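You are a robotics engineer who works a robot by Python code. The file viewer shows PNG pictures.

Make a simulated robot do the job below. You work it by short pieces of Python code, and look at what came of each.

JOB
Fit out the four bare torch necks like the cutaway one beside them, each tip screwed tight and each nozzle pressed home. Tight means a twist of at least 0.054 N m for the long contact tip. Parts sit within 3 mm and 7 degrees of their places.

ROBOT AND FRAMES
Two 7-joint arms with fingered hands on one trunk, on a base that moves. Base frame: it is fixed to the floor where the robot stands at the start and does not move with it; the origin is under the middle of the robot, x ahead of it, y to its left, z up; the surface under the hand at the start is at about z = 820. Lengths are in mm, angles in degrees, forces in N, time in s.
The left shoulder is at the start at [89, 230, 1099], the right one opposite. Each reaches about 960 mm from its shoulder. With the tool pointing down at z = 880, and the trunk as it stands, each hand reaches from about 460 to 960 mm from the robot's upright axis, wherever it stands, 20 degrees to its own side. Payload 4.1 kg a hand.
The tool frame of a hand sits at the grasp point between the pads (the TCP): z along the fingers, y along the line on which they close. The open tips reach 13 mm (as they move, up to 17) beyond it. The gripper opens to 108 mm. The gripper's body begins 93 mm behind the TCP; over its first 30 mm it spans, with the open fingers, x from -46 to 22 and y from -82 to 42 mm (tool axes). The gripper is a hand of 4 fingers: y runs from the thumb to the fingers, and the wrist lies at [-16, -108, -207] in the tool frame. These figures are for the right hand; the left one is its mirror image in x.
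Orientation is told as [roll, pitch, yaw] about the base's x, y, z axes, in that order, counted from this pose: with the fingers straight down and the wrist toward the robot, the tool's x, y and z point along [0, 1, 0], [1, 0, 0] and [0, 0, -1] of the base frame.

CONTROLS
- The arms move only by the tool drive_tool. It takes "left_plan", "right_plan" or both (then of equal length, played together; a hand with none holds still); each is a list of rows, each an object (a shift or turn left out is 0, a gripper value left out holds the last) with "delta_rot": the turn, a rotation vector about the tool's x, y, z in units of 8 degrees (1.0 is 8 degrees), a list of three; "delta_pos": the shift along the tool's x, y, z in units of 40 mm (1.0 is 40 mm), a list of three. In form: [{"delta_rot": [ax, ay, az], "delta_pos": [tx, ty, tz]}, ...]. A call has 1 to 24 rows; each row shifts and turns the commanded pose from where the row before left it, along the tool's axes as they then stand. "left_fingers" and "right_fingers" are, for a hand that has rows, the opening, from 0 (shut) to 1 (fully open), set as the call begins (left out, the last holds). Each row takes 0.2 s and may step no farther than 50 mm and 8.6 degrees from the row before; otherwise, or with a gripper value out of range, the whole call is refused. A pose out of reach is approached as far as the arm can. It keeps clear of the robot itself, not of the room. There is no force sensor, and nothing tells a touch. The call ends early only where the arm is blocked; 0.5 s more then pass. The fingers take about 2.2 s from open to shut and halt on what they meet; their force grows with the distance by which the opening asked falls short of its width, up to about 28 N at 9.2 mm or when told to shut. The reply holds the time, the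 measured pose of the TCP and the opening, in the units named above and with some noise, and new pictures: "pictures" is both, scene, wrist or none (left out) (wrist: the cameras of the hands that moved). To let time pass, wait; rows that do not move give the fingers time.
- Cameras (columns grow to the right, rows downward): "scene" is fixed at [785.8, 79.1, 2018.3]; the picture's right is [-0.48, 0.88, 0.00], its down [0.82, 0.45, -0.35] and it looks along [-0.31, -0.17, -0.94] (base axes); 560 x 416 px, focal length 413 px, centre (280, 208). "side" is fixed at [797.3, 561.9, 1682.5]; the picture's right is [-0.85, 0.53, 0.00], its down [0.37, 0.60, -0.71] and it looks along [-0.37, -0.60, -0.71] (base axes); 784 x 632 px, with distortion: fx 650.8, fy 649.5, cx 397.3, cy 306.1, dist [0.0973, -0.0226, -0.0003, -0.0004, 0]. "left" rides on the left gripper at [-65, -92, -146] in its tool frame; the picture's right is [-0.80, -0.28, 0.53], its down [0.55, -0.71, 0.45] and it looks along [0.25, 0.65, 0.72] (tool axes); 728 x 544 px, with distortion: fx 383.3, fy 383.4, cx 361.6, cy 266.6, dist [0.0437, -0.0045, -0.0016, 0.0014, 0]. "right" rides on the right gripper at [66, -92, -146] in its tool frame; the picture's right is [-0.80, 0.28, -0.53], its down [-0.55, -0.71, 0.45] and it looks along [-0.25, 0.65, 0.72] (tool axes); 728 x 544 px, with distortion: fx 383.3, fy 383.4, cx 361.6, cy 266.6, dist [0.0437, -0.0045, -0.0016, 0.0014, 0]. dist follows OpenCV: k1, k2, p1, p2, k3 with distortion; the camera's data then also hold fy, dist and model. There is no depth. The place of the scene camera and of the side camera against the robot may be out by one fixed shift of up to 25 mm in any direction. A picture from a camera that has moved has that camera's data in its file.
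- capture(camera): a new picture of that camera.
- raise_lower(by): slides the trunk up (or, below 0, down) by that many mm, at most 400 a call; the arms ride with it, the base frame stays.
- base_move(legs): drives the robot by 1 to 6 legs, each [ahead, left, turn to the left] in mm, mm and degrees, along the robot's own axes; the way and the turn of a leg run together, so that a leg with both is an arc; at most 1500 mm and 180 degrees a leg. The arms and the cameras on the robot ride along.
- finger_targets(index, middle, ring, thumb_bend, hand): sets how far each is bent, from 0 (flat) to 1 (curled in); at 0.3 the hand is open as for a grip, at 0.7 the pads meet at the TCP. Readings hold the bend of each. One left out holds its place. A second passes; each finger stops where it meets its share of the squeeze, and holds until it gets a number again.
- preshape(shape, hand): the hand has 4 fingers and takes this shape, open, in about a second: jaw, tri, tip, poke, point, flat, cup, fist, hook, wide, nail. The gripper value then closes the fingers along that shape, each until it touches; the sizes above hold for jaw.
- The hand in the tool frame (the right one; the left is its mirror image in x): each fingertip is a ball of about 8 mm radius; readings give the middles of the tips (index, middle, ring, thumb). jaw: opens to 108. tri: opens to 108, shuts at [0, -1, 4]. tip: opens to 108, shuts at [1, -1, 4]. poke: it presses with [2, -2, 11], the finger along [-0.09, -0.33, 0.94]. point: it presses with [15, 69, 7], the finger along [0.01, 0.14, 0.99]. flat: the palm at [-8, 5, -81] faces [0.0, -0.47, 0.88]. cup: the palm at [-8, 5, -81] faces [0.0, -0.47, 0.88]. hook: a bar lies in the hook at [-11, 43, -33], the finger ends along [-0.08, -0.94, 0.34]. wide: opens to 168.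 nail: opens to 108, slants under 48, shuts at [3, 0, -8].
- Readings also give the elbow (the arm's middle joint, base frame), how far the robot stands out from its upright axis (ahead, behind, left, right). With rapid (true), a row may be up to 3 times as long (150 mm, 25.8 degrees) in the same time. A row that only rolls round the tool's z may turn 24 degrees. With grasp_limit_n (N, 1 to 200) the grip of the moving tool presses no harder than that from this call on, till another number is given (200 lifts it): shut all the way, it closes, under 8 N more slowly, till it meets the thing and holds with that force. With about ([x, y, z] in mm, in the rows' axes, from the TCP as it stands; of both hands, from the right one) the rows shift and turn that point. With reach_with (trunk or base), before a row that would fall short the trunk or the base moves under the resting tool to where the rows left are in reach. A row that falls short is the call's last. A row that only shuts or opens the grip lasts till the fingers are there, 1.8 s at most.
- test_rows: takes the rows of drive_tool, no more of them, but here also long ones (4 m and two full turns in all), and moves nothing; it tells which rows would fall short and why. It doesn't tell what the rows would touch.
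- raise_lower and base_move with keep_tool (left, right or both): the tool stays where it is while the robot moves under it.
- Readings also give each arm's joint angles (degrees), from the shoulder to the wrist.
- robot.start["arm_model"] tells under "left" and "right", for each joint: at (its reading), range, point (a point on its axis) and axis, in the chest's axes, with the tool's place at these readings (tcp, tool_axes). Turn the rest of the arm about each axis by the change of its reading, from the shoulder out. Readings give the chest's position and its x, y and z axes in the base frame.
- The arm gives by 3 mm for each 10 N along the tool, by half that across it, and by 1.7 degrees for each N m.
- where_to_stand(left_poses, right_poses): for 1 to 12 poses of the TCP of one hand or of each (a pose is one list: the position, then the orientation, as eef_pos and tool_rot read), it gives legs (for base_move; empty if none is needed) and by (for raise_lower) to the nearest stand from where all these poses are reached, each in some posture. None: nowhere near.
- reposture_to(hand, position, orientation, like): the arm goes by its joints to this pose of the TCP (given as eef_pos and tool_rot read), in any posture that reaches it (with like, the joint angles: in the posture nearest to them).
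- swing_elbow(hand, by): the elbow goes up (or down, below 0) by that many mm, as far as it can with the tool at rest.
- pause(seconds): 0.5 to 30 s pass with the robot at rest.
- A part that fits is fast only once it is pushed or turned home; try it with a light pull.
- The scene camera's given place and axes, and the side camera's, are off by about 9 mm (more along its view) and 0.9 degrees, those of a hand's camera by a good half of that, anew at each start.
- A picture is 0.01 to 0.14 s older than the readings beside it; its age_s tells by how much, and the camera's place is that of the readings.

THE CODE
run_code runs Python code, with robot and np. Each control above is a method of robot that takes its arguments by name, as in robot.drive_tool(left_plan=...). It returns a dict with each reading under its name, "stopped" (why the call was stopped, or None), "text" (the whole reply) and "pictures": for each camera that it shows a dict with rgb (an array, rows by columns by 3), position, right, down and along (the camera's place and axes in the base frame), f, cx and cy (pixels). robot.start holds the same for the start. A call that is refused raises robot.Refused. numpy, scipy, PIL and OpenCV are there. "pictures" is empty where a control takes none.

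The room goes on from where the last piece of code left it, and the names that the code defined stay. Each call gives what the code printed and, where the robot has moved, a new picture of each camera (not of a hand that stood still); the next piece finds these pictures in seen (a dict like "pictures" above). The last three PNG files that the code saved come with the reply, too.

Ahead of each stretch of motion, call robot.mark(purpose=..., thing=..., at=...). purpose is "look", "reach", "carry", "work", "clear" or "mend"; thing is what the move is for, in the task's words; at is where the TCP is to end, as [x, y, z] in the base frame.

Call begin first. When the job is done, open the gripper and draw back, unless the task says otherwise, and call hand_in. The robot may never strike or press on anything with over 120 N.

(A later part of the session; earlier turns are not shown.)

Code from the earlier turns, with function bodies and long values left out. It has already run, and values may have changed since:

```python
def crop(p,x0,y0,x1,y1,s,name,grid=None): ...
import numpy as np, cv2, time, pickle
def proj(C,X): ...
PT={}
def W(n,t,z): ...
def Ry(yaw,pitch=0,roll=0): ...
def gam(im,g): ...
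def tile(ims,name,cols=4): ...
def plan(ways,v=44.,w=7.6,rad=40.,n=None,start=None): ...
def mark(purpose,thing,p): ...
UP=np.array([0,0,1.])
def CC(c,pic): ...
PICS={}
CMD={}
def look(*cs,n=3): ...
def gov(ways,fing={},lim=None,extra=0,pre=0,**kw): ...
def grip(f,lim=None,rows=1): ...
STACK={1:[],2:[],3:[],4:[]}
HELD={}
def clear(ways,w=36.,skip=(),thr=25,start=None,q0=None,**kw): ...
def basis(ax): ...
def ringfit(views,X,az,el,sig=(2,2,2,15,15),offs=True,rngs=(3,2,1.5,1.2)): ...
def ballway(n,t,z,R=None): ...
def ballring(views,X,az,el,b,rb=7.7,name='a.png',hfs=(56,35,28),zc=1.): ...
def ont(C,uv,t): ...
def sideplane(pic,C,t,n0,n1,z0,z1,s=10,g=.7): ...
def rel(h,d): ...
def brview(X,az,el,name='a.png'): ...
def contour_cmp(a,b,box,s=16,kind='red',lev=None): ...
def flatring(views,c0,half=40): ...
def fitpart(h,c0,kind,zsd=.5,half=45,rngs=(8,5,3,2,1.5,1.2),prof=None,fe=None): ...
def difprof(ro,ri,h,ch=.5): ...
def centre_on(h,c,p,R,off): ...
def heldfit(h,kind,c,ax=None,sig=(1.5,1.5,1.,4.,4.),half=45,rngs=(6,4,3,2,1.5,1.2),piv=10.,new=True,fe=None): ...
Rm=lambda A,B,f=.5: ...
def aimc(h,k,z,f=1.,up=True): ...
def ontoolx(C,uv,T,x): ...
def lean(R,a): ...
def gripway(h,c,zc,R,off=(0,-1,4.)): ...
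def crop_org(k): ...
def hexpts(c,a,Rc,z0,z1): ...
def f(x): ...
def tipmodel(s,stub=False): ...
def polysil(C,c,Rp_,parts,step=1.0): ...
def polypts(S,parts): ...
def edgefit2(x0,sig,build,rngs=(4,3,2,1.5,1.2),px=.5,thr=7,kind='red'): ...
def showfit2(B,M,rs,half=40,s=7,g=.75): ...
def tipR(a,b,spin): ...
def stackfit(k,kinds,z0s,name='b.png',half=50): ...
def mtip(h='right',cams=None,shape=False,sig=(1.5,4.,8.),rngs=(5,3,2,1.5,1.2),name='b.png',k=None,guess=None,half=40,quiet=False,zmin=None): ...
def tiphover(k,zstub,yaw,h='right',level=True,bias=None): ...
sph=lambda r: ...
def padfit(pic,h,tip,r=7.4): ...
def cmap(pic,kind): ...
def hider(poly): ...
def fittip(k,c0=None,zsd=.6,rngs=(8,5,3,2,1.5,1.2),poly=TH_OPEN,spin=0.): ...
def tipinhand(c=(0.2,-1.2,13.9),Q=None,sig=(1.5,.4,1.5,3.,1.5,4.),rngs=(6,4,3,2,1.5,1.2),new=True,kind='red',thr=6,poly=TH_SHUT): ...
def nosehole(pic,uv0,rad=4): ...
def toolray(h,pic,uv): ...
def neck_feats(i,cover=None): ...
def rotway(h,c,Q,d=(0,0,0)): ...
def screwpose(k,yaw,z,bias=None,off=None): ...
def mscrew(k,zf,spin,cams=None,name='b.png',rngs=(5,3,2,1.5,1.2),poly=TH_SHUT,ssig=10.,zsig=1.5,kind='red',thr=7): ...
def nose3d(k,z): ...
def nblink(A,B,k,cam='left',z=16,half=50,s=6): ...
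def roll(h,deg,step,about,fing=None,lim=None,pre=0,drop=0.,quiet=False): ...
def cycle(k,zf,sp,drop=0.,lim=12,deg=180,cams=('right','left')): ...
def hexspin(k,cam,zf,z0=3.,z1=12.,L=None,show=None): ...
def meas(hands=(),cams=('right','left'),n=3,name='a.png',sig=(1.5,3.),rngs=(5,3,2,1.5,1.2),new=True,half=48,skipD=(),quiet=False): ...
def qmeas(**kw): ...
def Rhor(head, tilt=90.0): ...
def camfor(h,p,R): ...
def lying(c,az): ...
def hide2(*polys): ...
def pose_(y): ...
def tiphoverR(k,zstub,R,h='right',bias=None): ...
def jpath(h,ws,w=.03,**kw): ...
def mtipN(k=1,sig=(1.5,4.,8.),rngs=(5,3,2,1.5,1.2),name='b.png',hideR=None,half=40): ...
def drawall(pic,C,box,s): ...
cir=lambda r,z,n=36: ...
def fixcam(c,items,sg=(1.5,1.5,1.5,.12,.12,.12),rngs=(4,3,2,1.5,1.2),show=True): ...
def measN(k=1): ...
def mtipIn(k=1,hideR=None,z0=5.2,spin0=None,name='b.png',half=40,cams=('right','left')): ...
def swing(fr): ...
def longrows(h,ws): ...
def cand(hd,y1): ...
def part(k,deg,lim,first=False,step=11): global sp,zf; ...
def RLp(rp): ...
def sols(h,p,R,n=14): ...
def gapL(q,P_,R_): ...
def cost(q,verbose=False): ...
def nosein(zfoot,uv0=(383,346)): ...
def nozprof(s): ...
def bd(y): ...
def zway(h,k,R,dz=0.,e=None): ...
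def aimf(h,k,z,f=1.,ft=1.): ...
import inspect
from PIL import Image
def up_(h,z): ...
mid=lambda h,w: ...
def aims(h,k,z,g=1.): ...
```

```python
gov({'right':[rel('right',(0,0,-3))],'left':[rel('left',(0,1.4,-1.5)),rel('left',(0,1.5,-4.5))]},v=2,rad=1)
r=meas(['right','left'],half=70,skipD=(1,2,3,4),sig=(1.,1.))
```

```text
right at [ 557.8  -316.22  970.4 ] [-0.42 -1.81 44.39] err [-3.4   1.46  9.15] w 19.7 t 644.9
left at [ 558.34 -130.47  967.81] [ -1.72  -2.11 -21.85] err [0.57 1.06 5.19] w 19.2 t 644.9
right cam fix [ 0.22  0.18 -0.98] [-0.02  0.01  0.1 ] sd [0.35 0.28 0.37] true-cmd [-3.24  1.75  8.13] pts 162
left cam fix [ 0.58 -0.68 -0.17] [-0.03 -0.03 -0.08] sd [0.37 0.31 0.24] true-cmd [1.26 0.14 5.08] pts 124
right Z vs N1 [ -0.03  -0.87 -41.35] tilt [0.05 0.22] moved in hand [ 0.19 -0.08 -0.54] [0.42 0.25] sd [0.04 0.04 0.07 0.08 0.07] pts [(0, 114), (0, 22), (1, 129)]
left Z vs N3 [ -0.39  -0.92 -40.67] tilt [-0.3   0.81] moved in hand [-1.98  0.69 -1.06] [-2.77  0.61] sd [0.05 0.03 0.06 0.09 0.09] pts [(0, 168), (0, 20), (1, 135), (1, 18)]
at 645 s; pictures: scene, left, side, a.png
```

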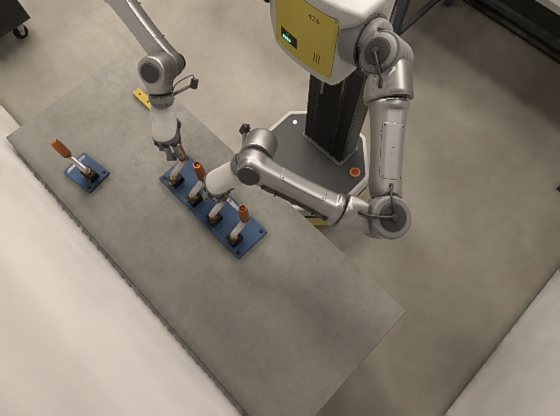

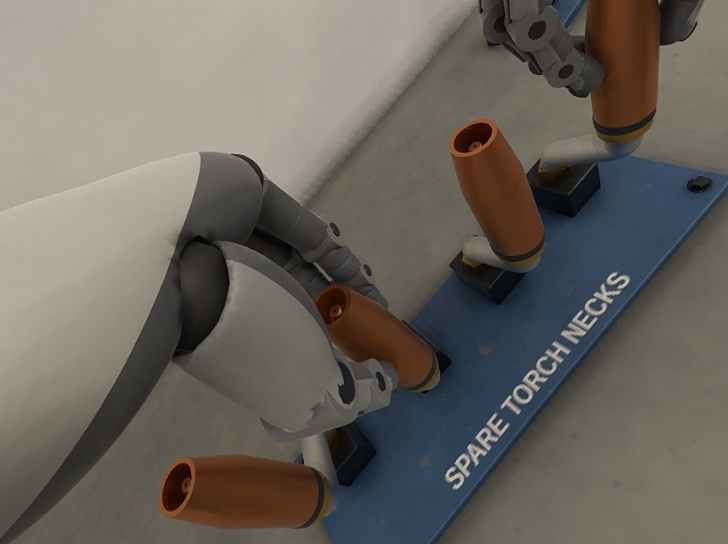

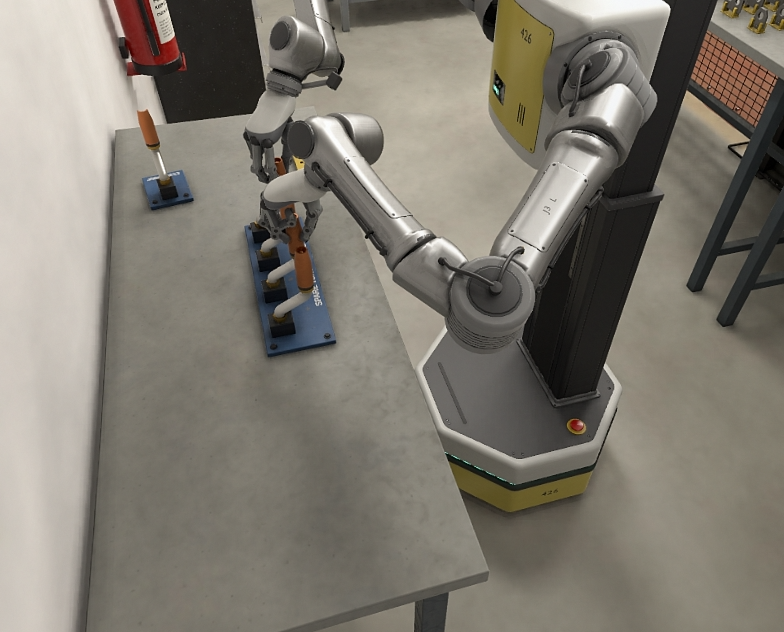

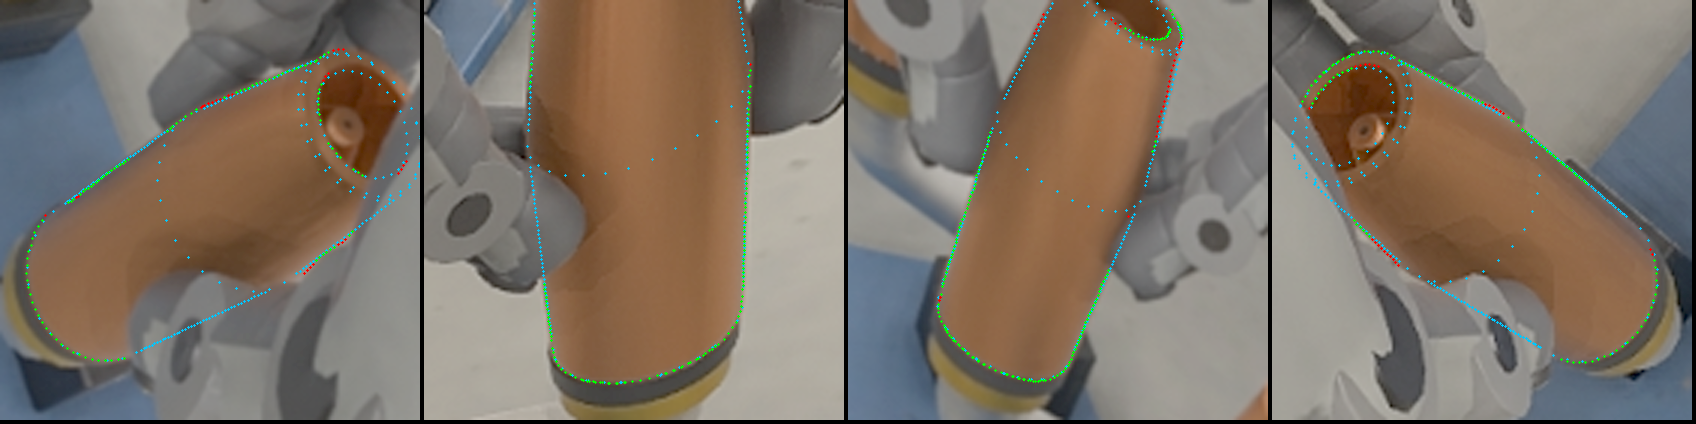

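```python
gov({'right':[rel('right',(0.3,0.3,11))],'left':[rel('left',(-0.2,0,-2.2))]},v=4,rad=1)
r=meas(['right','left'],half=70,skipD=(1,2,3,4),sig=(1.,1.))
```

```text
right at [ 557.7  -315.85  972.43] [-0.31 -1.42 44.34] err [-3.79  1.53  0.18] w 19.6 t 646.4
left at [ 560.04 -130.14  965.22] [ -1.59  -1.88 -21.95] err [2.46 1.4  4.8 ] w 17.5 t 646.4
right cam fix [ 0.56 -0.11 -0.71] [-0.03 -0.01  0.05] sd [0.36 0.26 0.37] true-cmd [-3.22  1.45 -0.53] pts 171
left cam fix [ 0.09  0.03 -0.24] [-0.03 -0.   -0.02] sd [0.37 0.3  0.24] true-cmd [2.56 1.32 4.55] pts 124
right Z vs N1 [ -0.51  -0.46 -40.74] tilt [0.19 1.73] moved in hand [ 0.8  -0.06  1.73] [0.35 1.17] sd [0.09 0.06 0.12 0.14 0.12] pts [(0, 131), (0, 19), (1, 112)]
left Z vs N3 [ -0.48  -1.41 -40.75] tilt [-0.51  1.1 ] moved in hand [-2.14 -0.22 -2.6 ] [-0.41  0.09] sd [0.05 0.03 0.06 0.09 0.1 ] pts [(0, 182), (0, 24), (1, 134), (1, 8)]
at 646 s; pictures: scene, left, side, a.png
```

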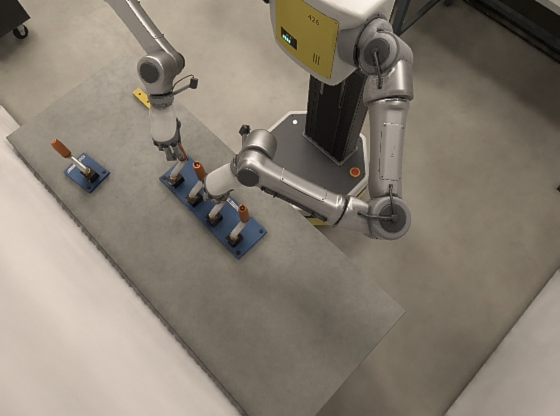

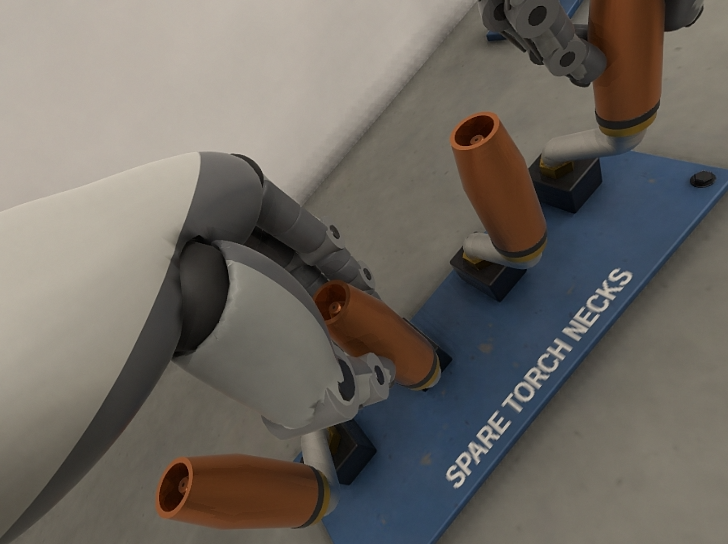

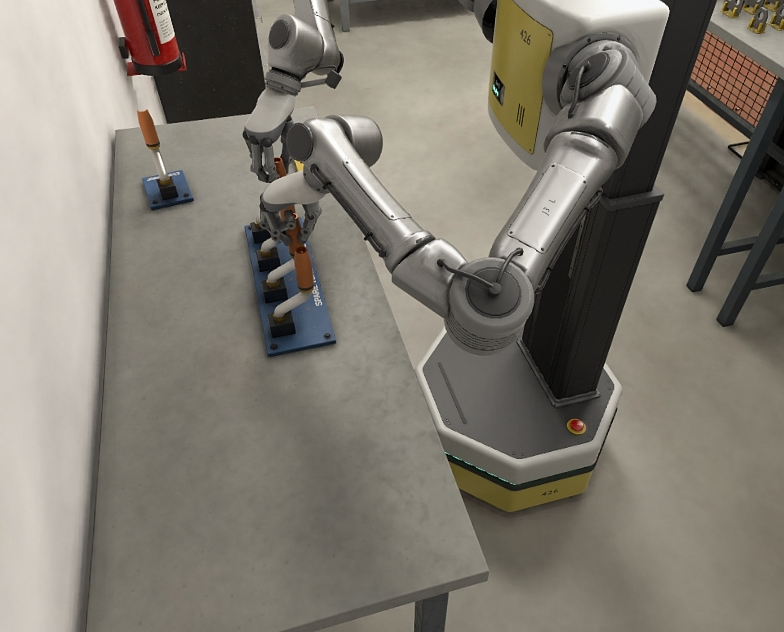

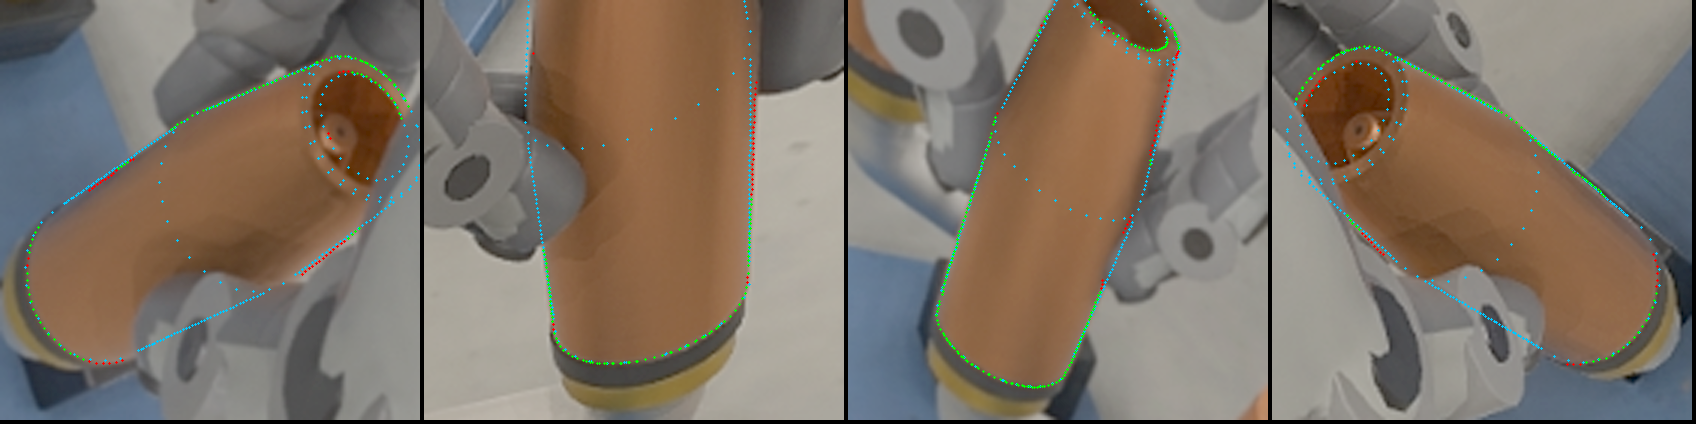

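```python
gov({'right':[rel('right',(-0.3,0,0))],'left':[rel('left',(-0.3,0,9.8))]},fing={'right':0.5},v=3,rad=1,extra=1)
r=meas(['right','left'],half=70,skipD=(1,2,3,4),sig=(1.,1.))
```

```text
right at [ 558.66 -317.07  972.86] [-0.46 -1.39 44.35] err [-2.53  0.31  0.61] w 52.2 t 648.8
left at [ 558.37 -127.33  967.93] [ -1.6   -1.39 -22.03] err [ 1.1   4.21 -2.29] w 10.4 t 648.8
right cam fix [-0.07  0.17 -0.  ] [ 0.05 -0.    0.11] sd [0.36 0.25 0.38] true-cmd [-2.64  0.83  0.63] pts 164
left cam fix [ 0.84 -0.81 -0.28] [-0.06 -0.05 -0.03] sd [0.37 0.31 0.24] true-cmd [ 2.07  3.18 -2.5 ] pts 122
right Z vs N1 [ -0.22  -1.03 -40.34] tilt [-0.13  0.84] moved in hand [0.09 0.02 0.75] [-0.27 -0.81] sd [0.04 0.03 0.08 0.07 0.12] pts [(0, 201), (0, 29), (1, 153)]
left Z vs N3 [ -0.37  -1.22 -40.2 ] tilt [0.84 0.62] moved in hand [-1.13  1.7   2.29] [ 1.2  -0.91] sd [0.05 0.03 0.08 0.08 0.11] pts [(0, 194), (0, 15), (1, 160), (1, 20)]
at 649 s; pictures: scene, right, left, side, a.png
```

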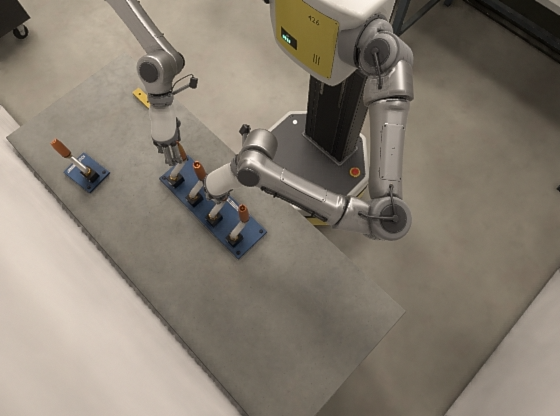

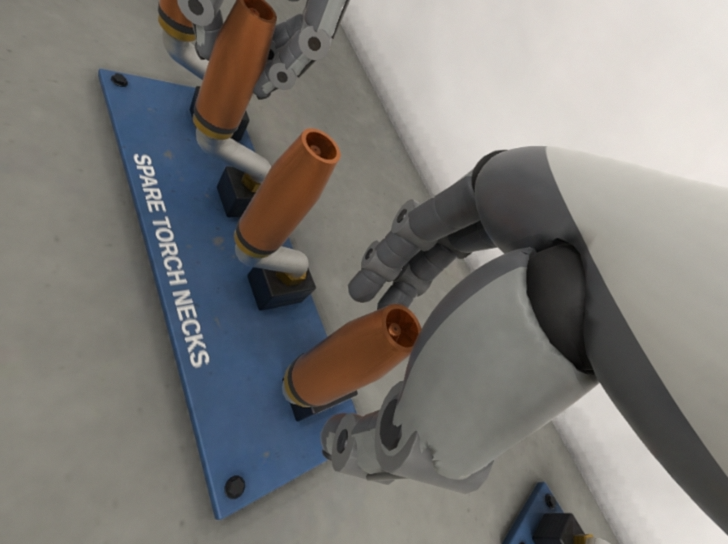

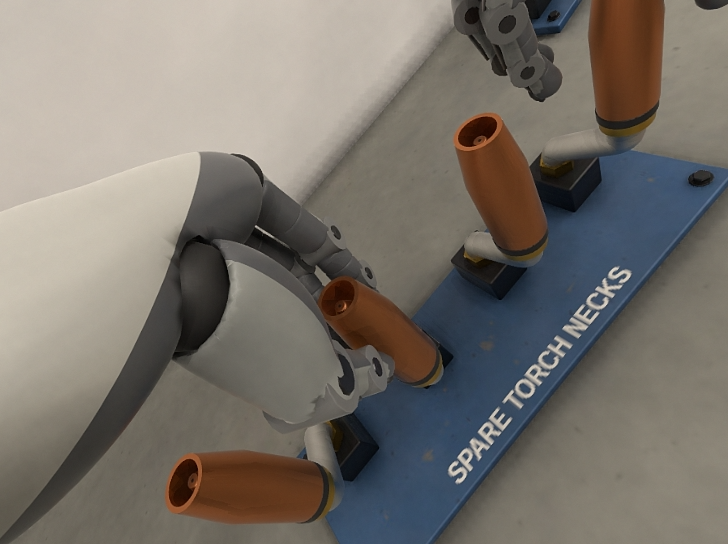

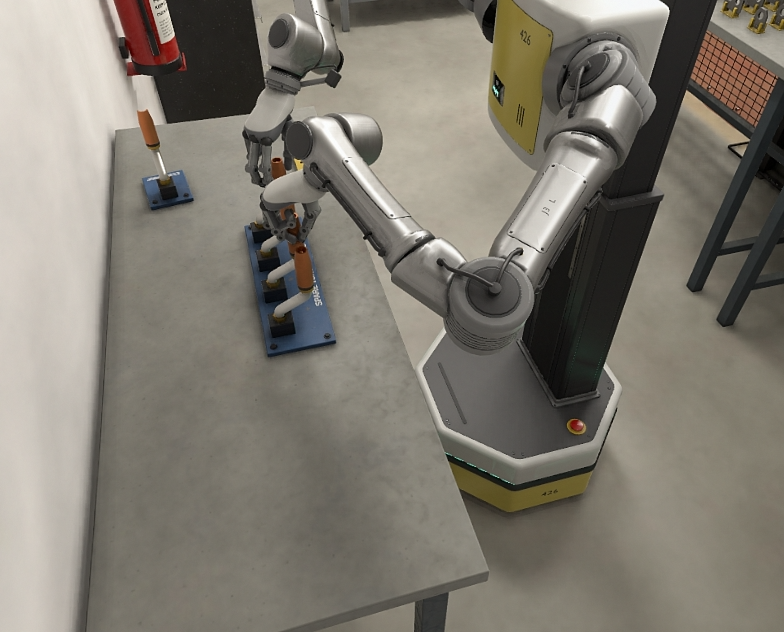

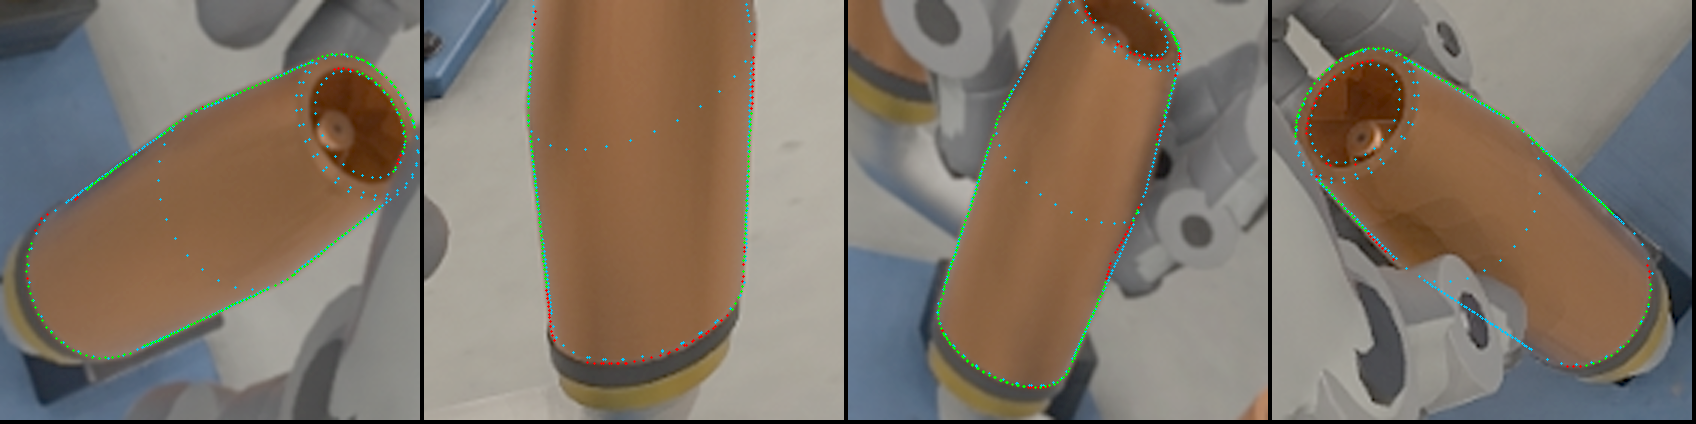

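```python
mark('clear','nozzle',PT['N3']+W(0,60,120))
grip({'left':0.55},rows=1)
HELD.clear()
STACK[1].append(('Z',np.array([0,0,-41.1]),UP)); STACK[3].append(('Z',np.array([0,0,-40.8]),UP))
look('left','right',n=5)
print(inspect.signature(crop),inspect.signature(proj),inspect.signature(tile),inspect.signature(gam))
import cv2
out=[]
for h in ('left','right'):
    pic=PICS[h]; C=CC(h,pic); row=[]
    for k in (1,2,3,4):
        uv=np.ravel(proj(C,PT['N%d'%k]+UP*-41))[:2]
        u,v=int(round(uv[0])),int(round(uv[1])); hf=45
        im=np.pad(pic['rgb'].astype(np.float32),((200,200),(200,200),(0,0)))[v+200-hf:v+200+hf,u+200-hf:u+200+hf]
        im=255*(np.clip(im,0,255)/255)**0.6
        row.append(cv2.resize(im,(450,450),interpolation=cv2.INTER_CUBIC))
    out.append(np.hstack(row))
Image.fromarray(np.clip(np.vstack(out),0,255).astype(np.uint8)).save('a.png')
```

```text
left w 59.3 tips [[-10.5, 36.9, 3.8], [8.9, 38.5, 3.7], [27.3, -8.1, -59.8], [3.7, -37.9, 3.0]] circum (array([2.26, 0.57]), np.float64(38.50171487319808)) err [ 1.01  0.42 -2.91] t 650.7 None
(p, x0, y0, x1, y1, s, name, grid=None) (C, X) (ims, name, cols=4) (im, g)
at 651 s; pictures: scene, left, side, a.png
```

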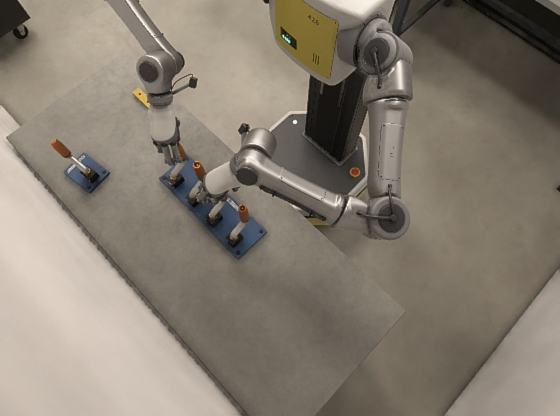

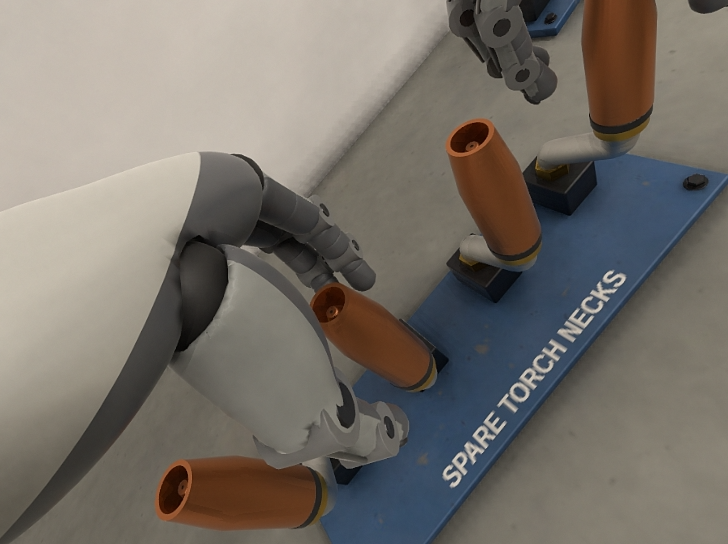

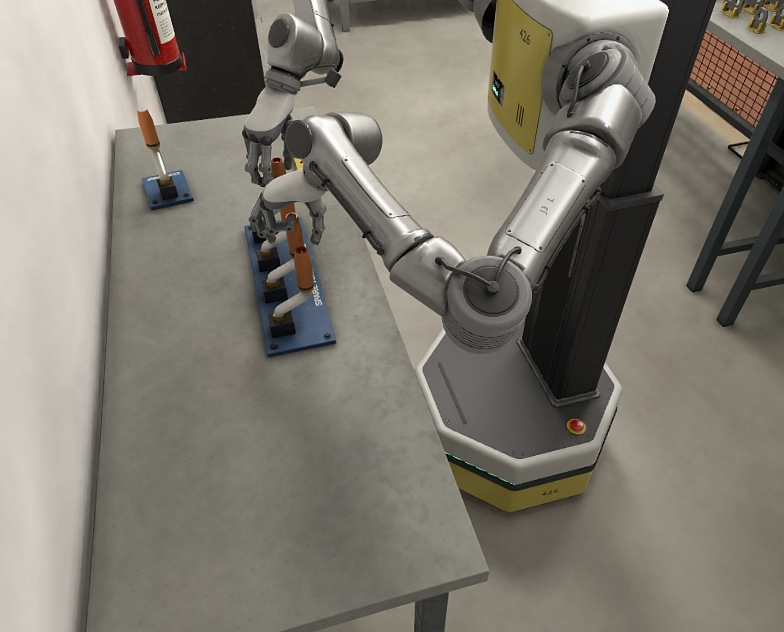

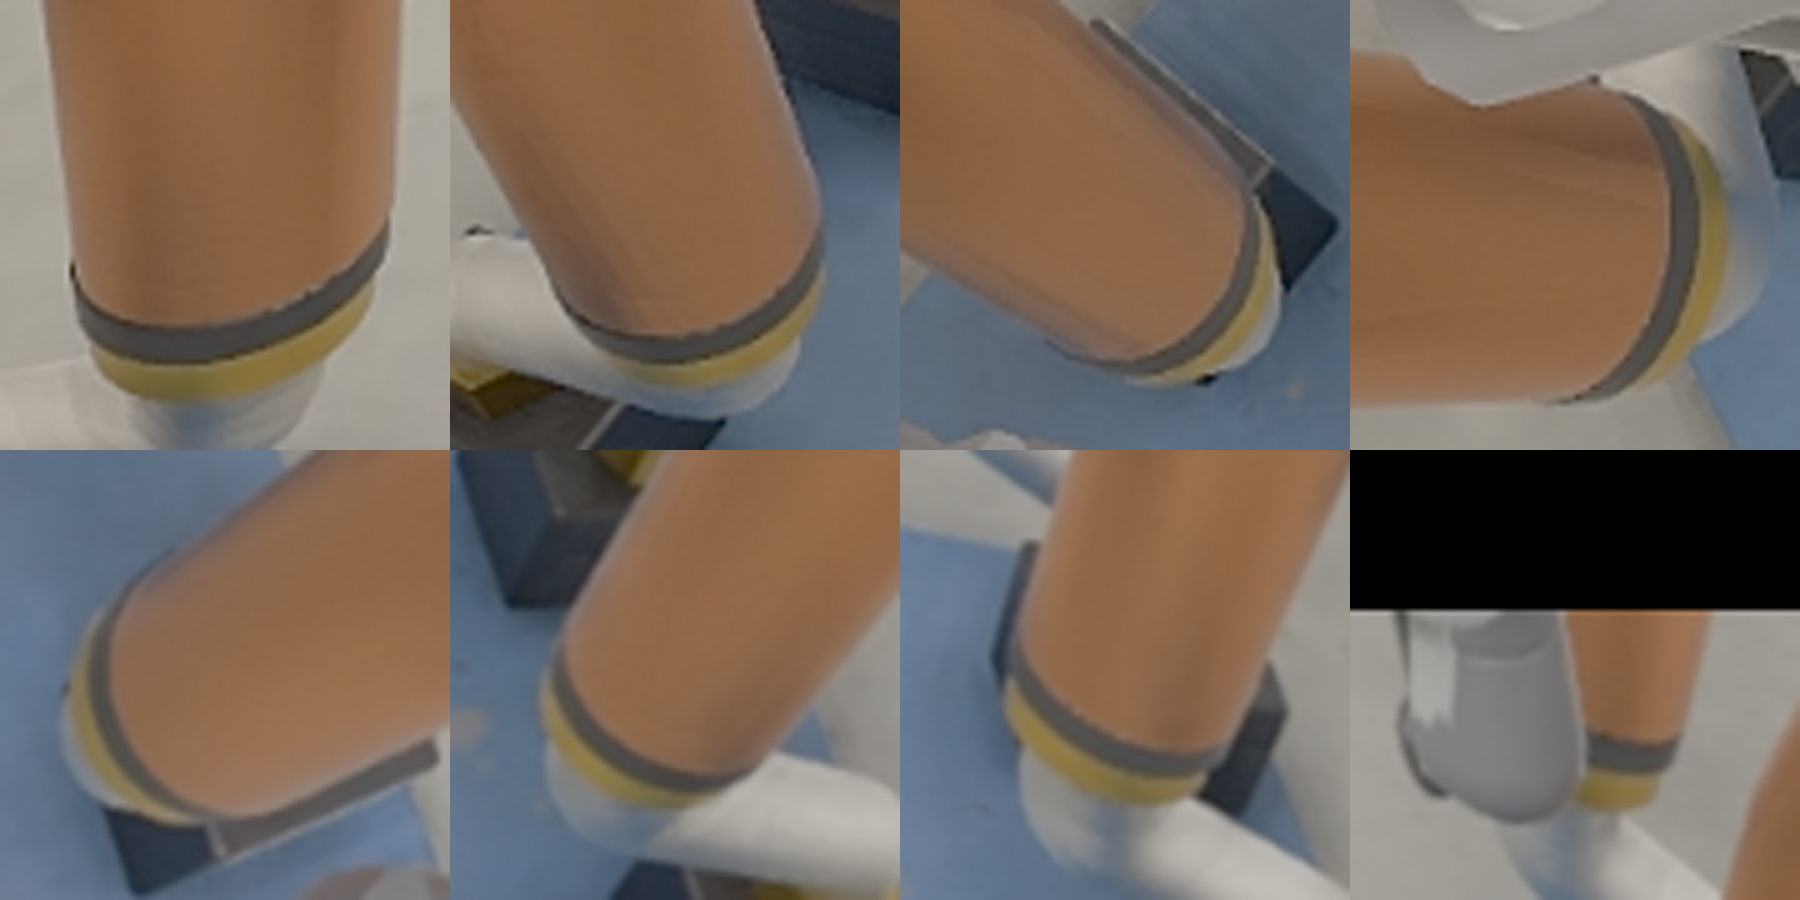

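```python
ways={'right':[up_('right',1060),(W(530,-400,1120),Ry(40))],
      'left':[up_('left',1060),(W(530,0,1120),Ry(-8))]}
clear(ways,w=76,rad=25,v=30,thr=30)
pl=plan(ways,start=CMD,rad=25,v=30); print(robot.test_rows(**pl)['text'][:200])
```

```text
10 rows; end q {'right': [121.0, 80.0, -114.0, 139.0, 77.0, -38.0, 52.0], 'left': [58.0, 71.0, -25.0, 120.0, -107.0, 92.0, -134.0]} near: {('left', 'thumb2', 'N3'): (25, 0), ('left', 'idx2', 'N3'): (23, 0), ('left', 'mid2', 'N3'): (25, 0), ('left', 'ring1', 'N3'): (22, 0), ('left', 'ring2', 'N3'): (21, 0), ('right', 'thumb2', 'N1'): (22, 0), ('right', 'idx2', 'N1'): (26, 0), ('right', 'mid2', 'N1'): (28, 0), ('right', 'ring1', 'N1'): (23, 0), ('right', 'ring2', 'N1'): (22, 0)}
every row is in reach
left fingertips at the last pose, as now bent (base frame): [[538.0, -174.0, 1114.0], [547.0, -157.0, 1114.0], [512.0, -122.0, 1178.0], [476.0, -130.0, 1115.0]]
right fingertips
at 651 s; pictures: scene, side
```

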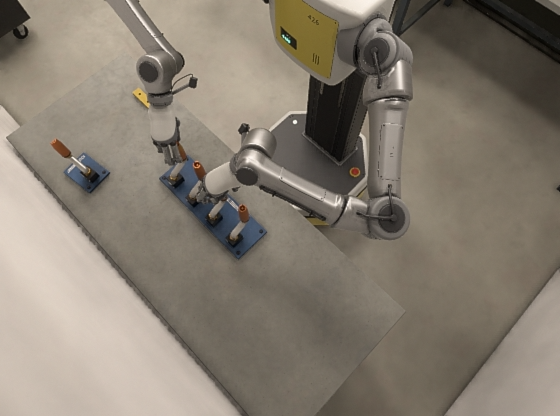

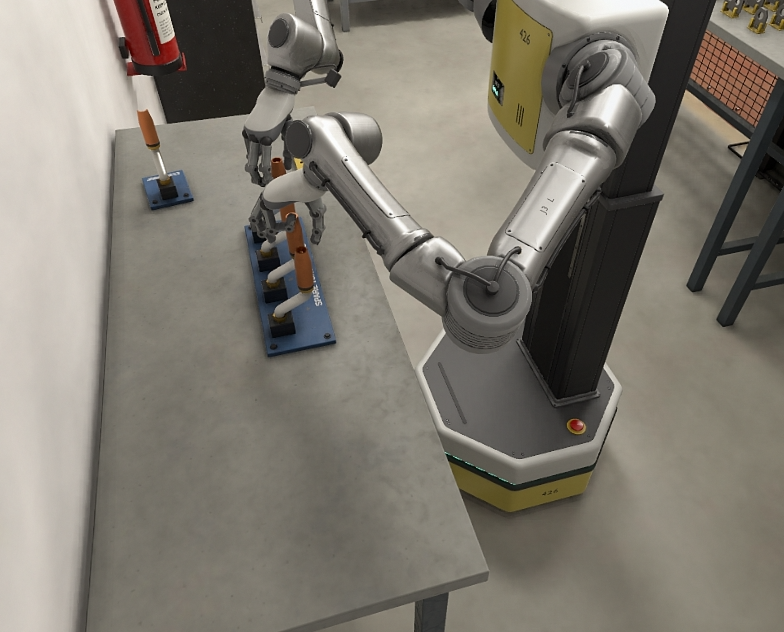

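```python
ways={'right':[up_('right',1060),(W(570,-420,1125),Ry(42))],
      'left':[up_('left',1060),(W(555,70,1125),Ry(8))]}
clear(ways,w=76,rad=25,v=32,thr=22)
pl=plan(ways,start=CMD,rad=25,v=32); t=robot.test_rows(**pl)['text']; print(t[:60])
if t.startswith('every row'):
    mark('clear','nozzle',ways['right'][-1][0])
    gov(ways,fing={'left':0.7,'right':0.7},rad=25,v=32)
    look('side','scene','left','right',n=4)
    im=PICS['side']['rgb'].astype(np.uint8)[90:380,110:400]
    Image.fromarray(cv2.resize(im,None,fx=4,fy=4,interpolation=cv2.INTER_CUBIC)).save('a.png')
```

```text
11 rows; end q {'right': [121.0, 79.0, -114.0, 131.0, 88.0, -35.0, 37.0], 'left': [55.0, 77.0, -24.0, 115.0, -110.0, 94.0, -128.0]} near: {('right', 'ring2', 'N1'): (22, 0)}
every row is in reach
left fingertips at the last pose, as n
right at [ 565.45 -420.79 1124.37] [ 0.11 -0.16 41.52] err [-4.55 -0.79 -0.63] w 77.0 t 654.0
left at [ 556.44   70.04 1122.97] [ 0.29 -0.35  7.78] err [ 1.44  0.04 -2.03] w 76.1 t 654.0
at 654 s; pictures: scene, right, left, side, a.png
```

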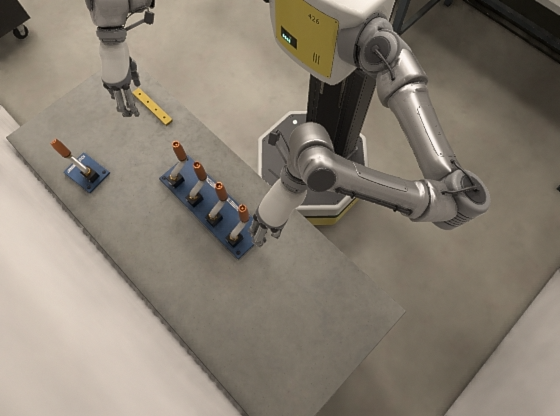

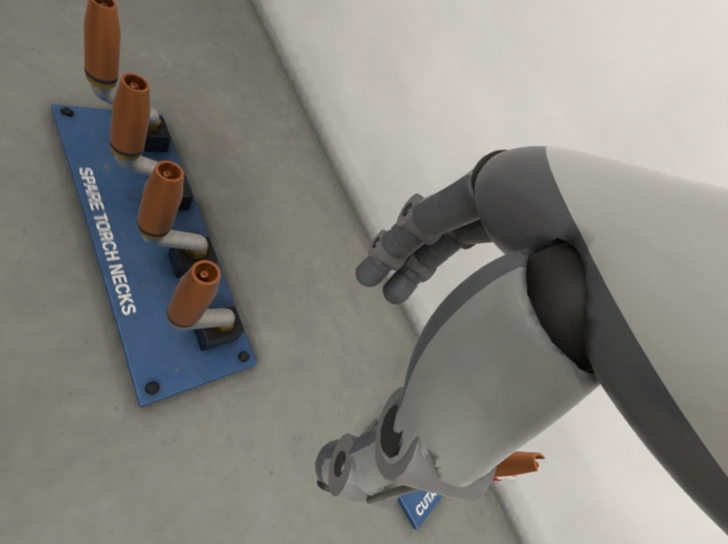

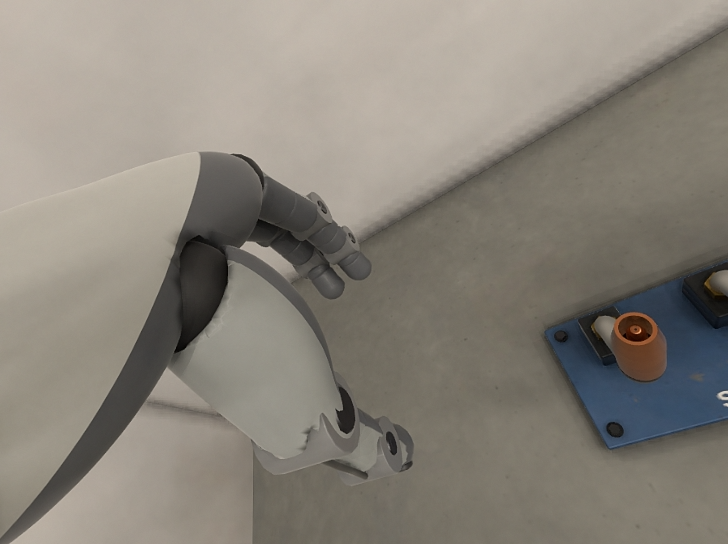

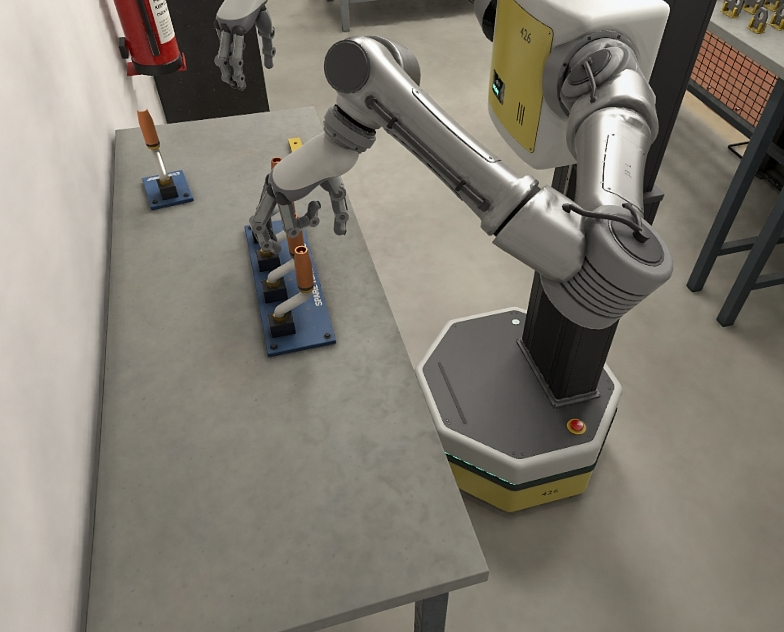

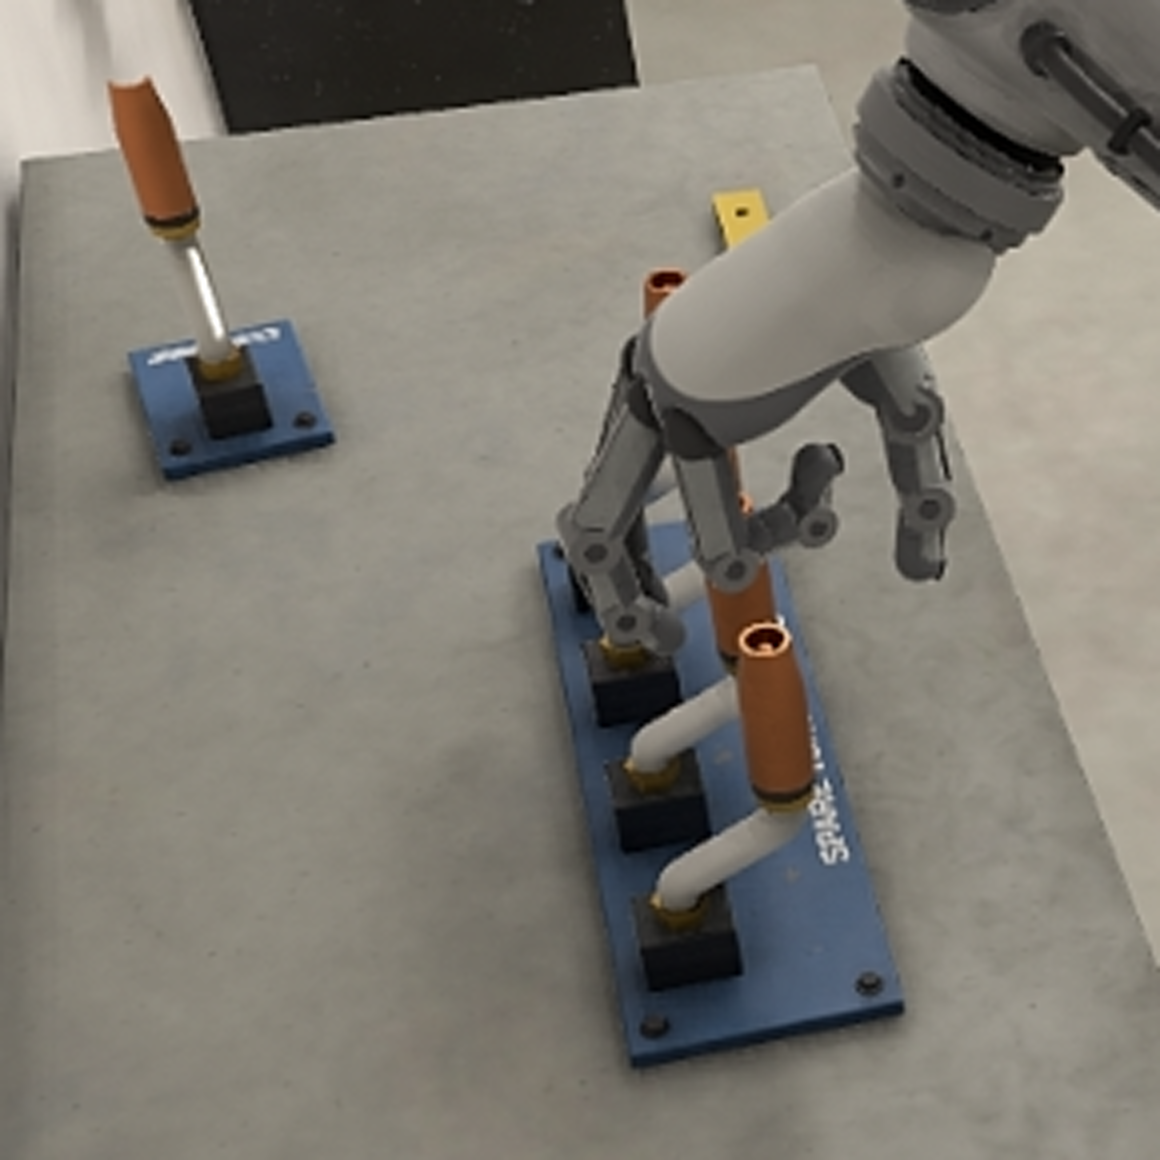

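```python
a=robot.start['pictures']['scene']['rgb'].astype(np.uint8); b=PICS['scene']['rgb'].astype(np.uint8)
f=lambda x:cv2.resize(x[40:416,0:420],None,fx=2.1,fy=2.1,interpolation=cv2.INTER_CUBIC)
Image.fromarray(np.hstack([f(a),f(b)])).save('a.png')
```

```text
at 654 s; pictures: a.png
```

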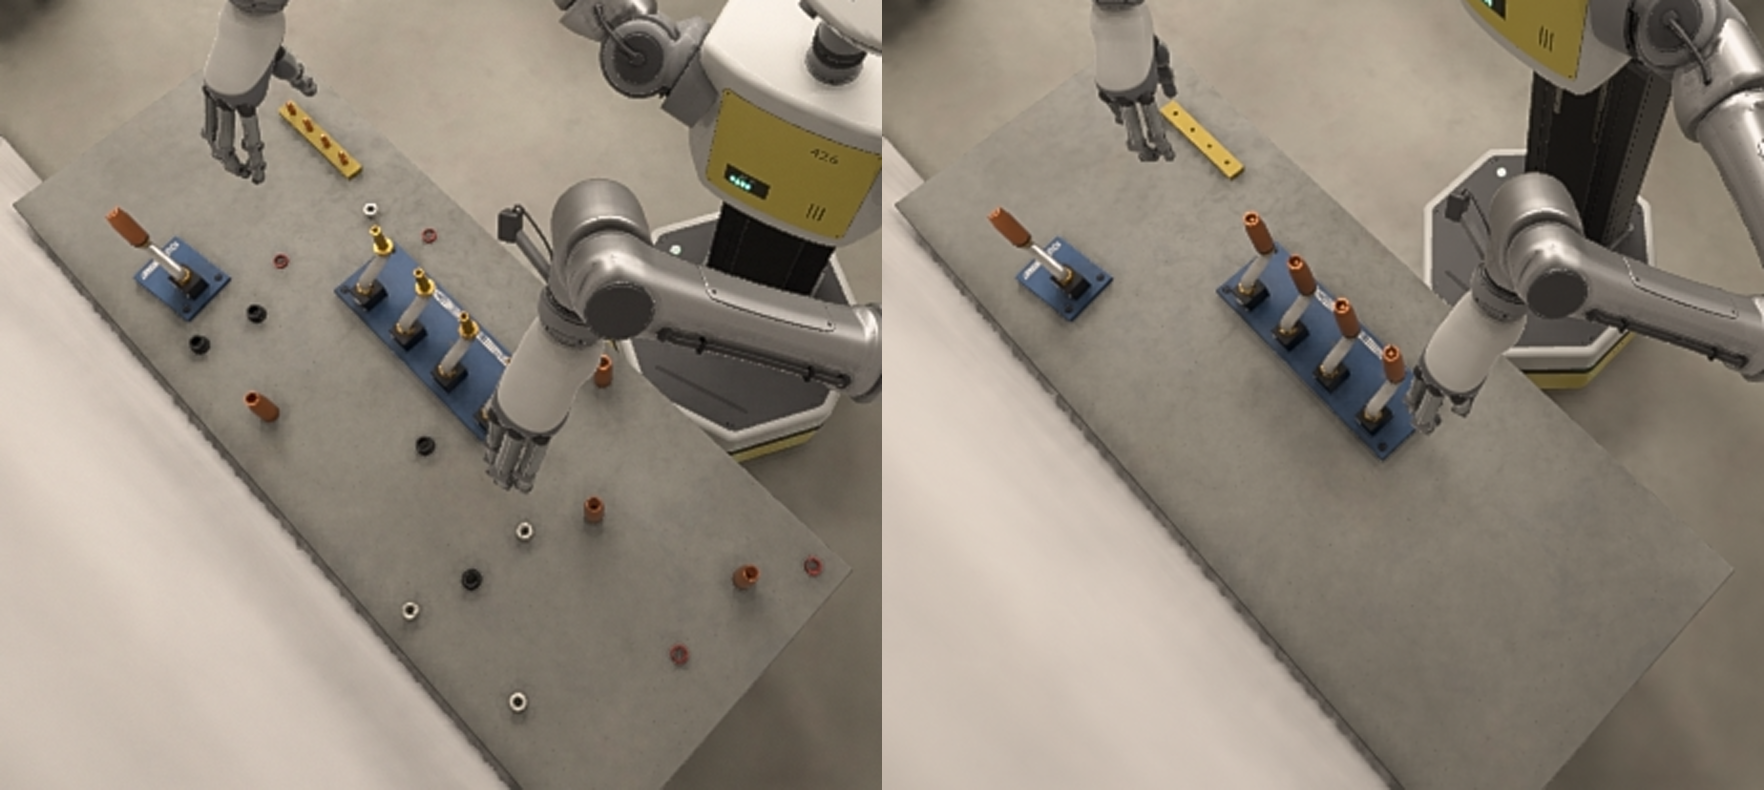

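Request:
hand_in()

```text
Handed in.
```

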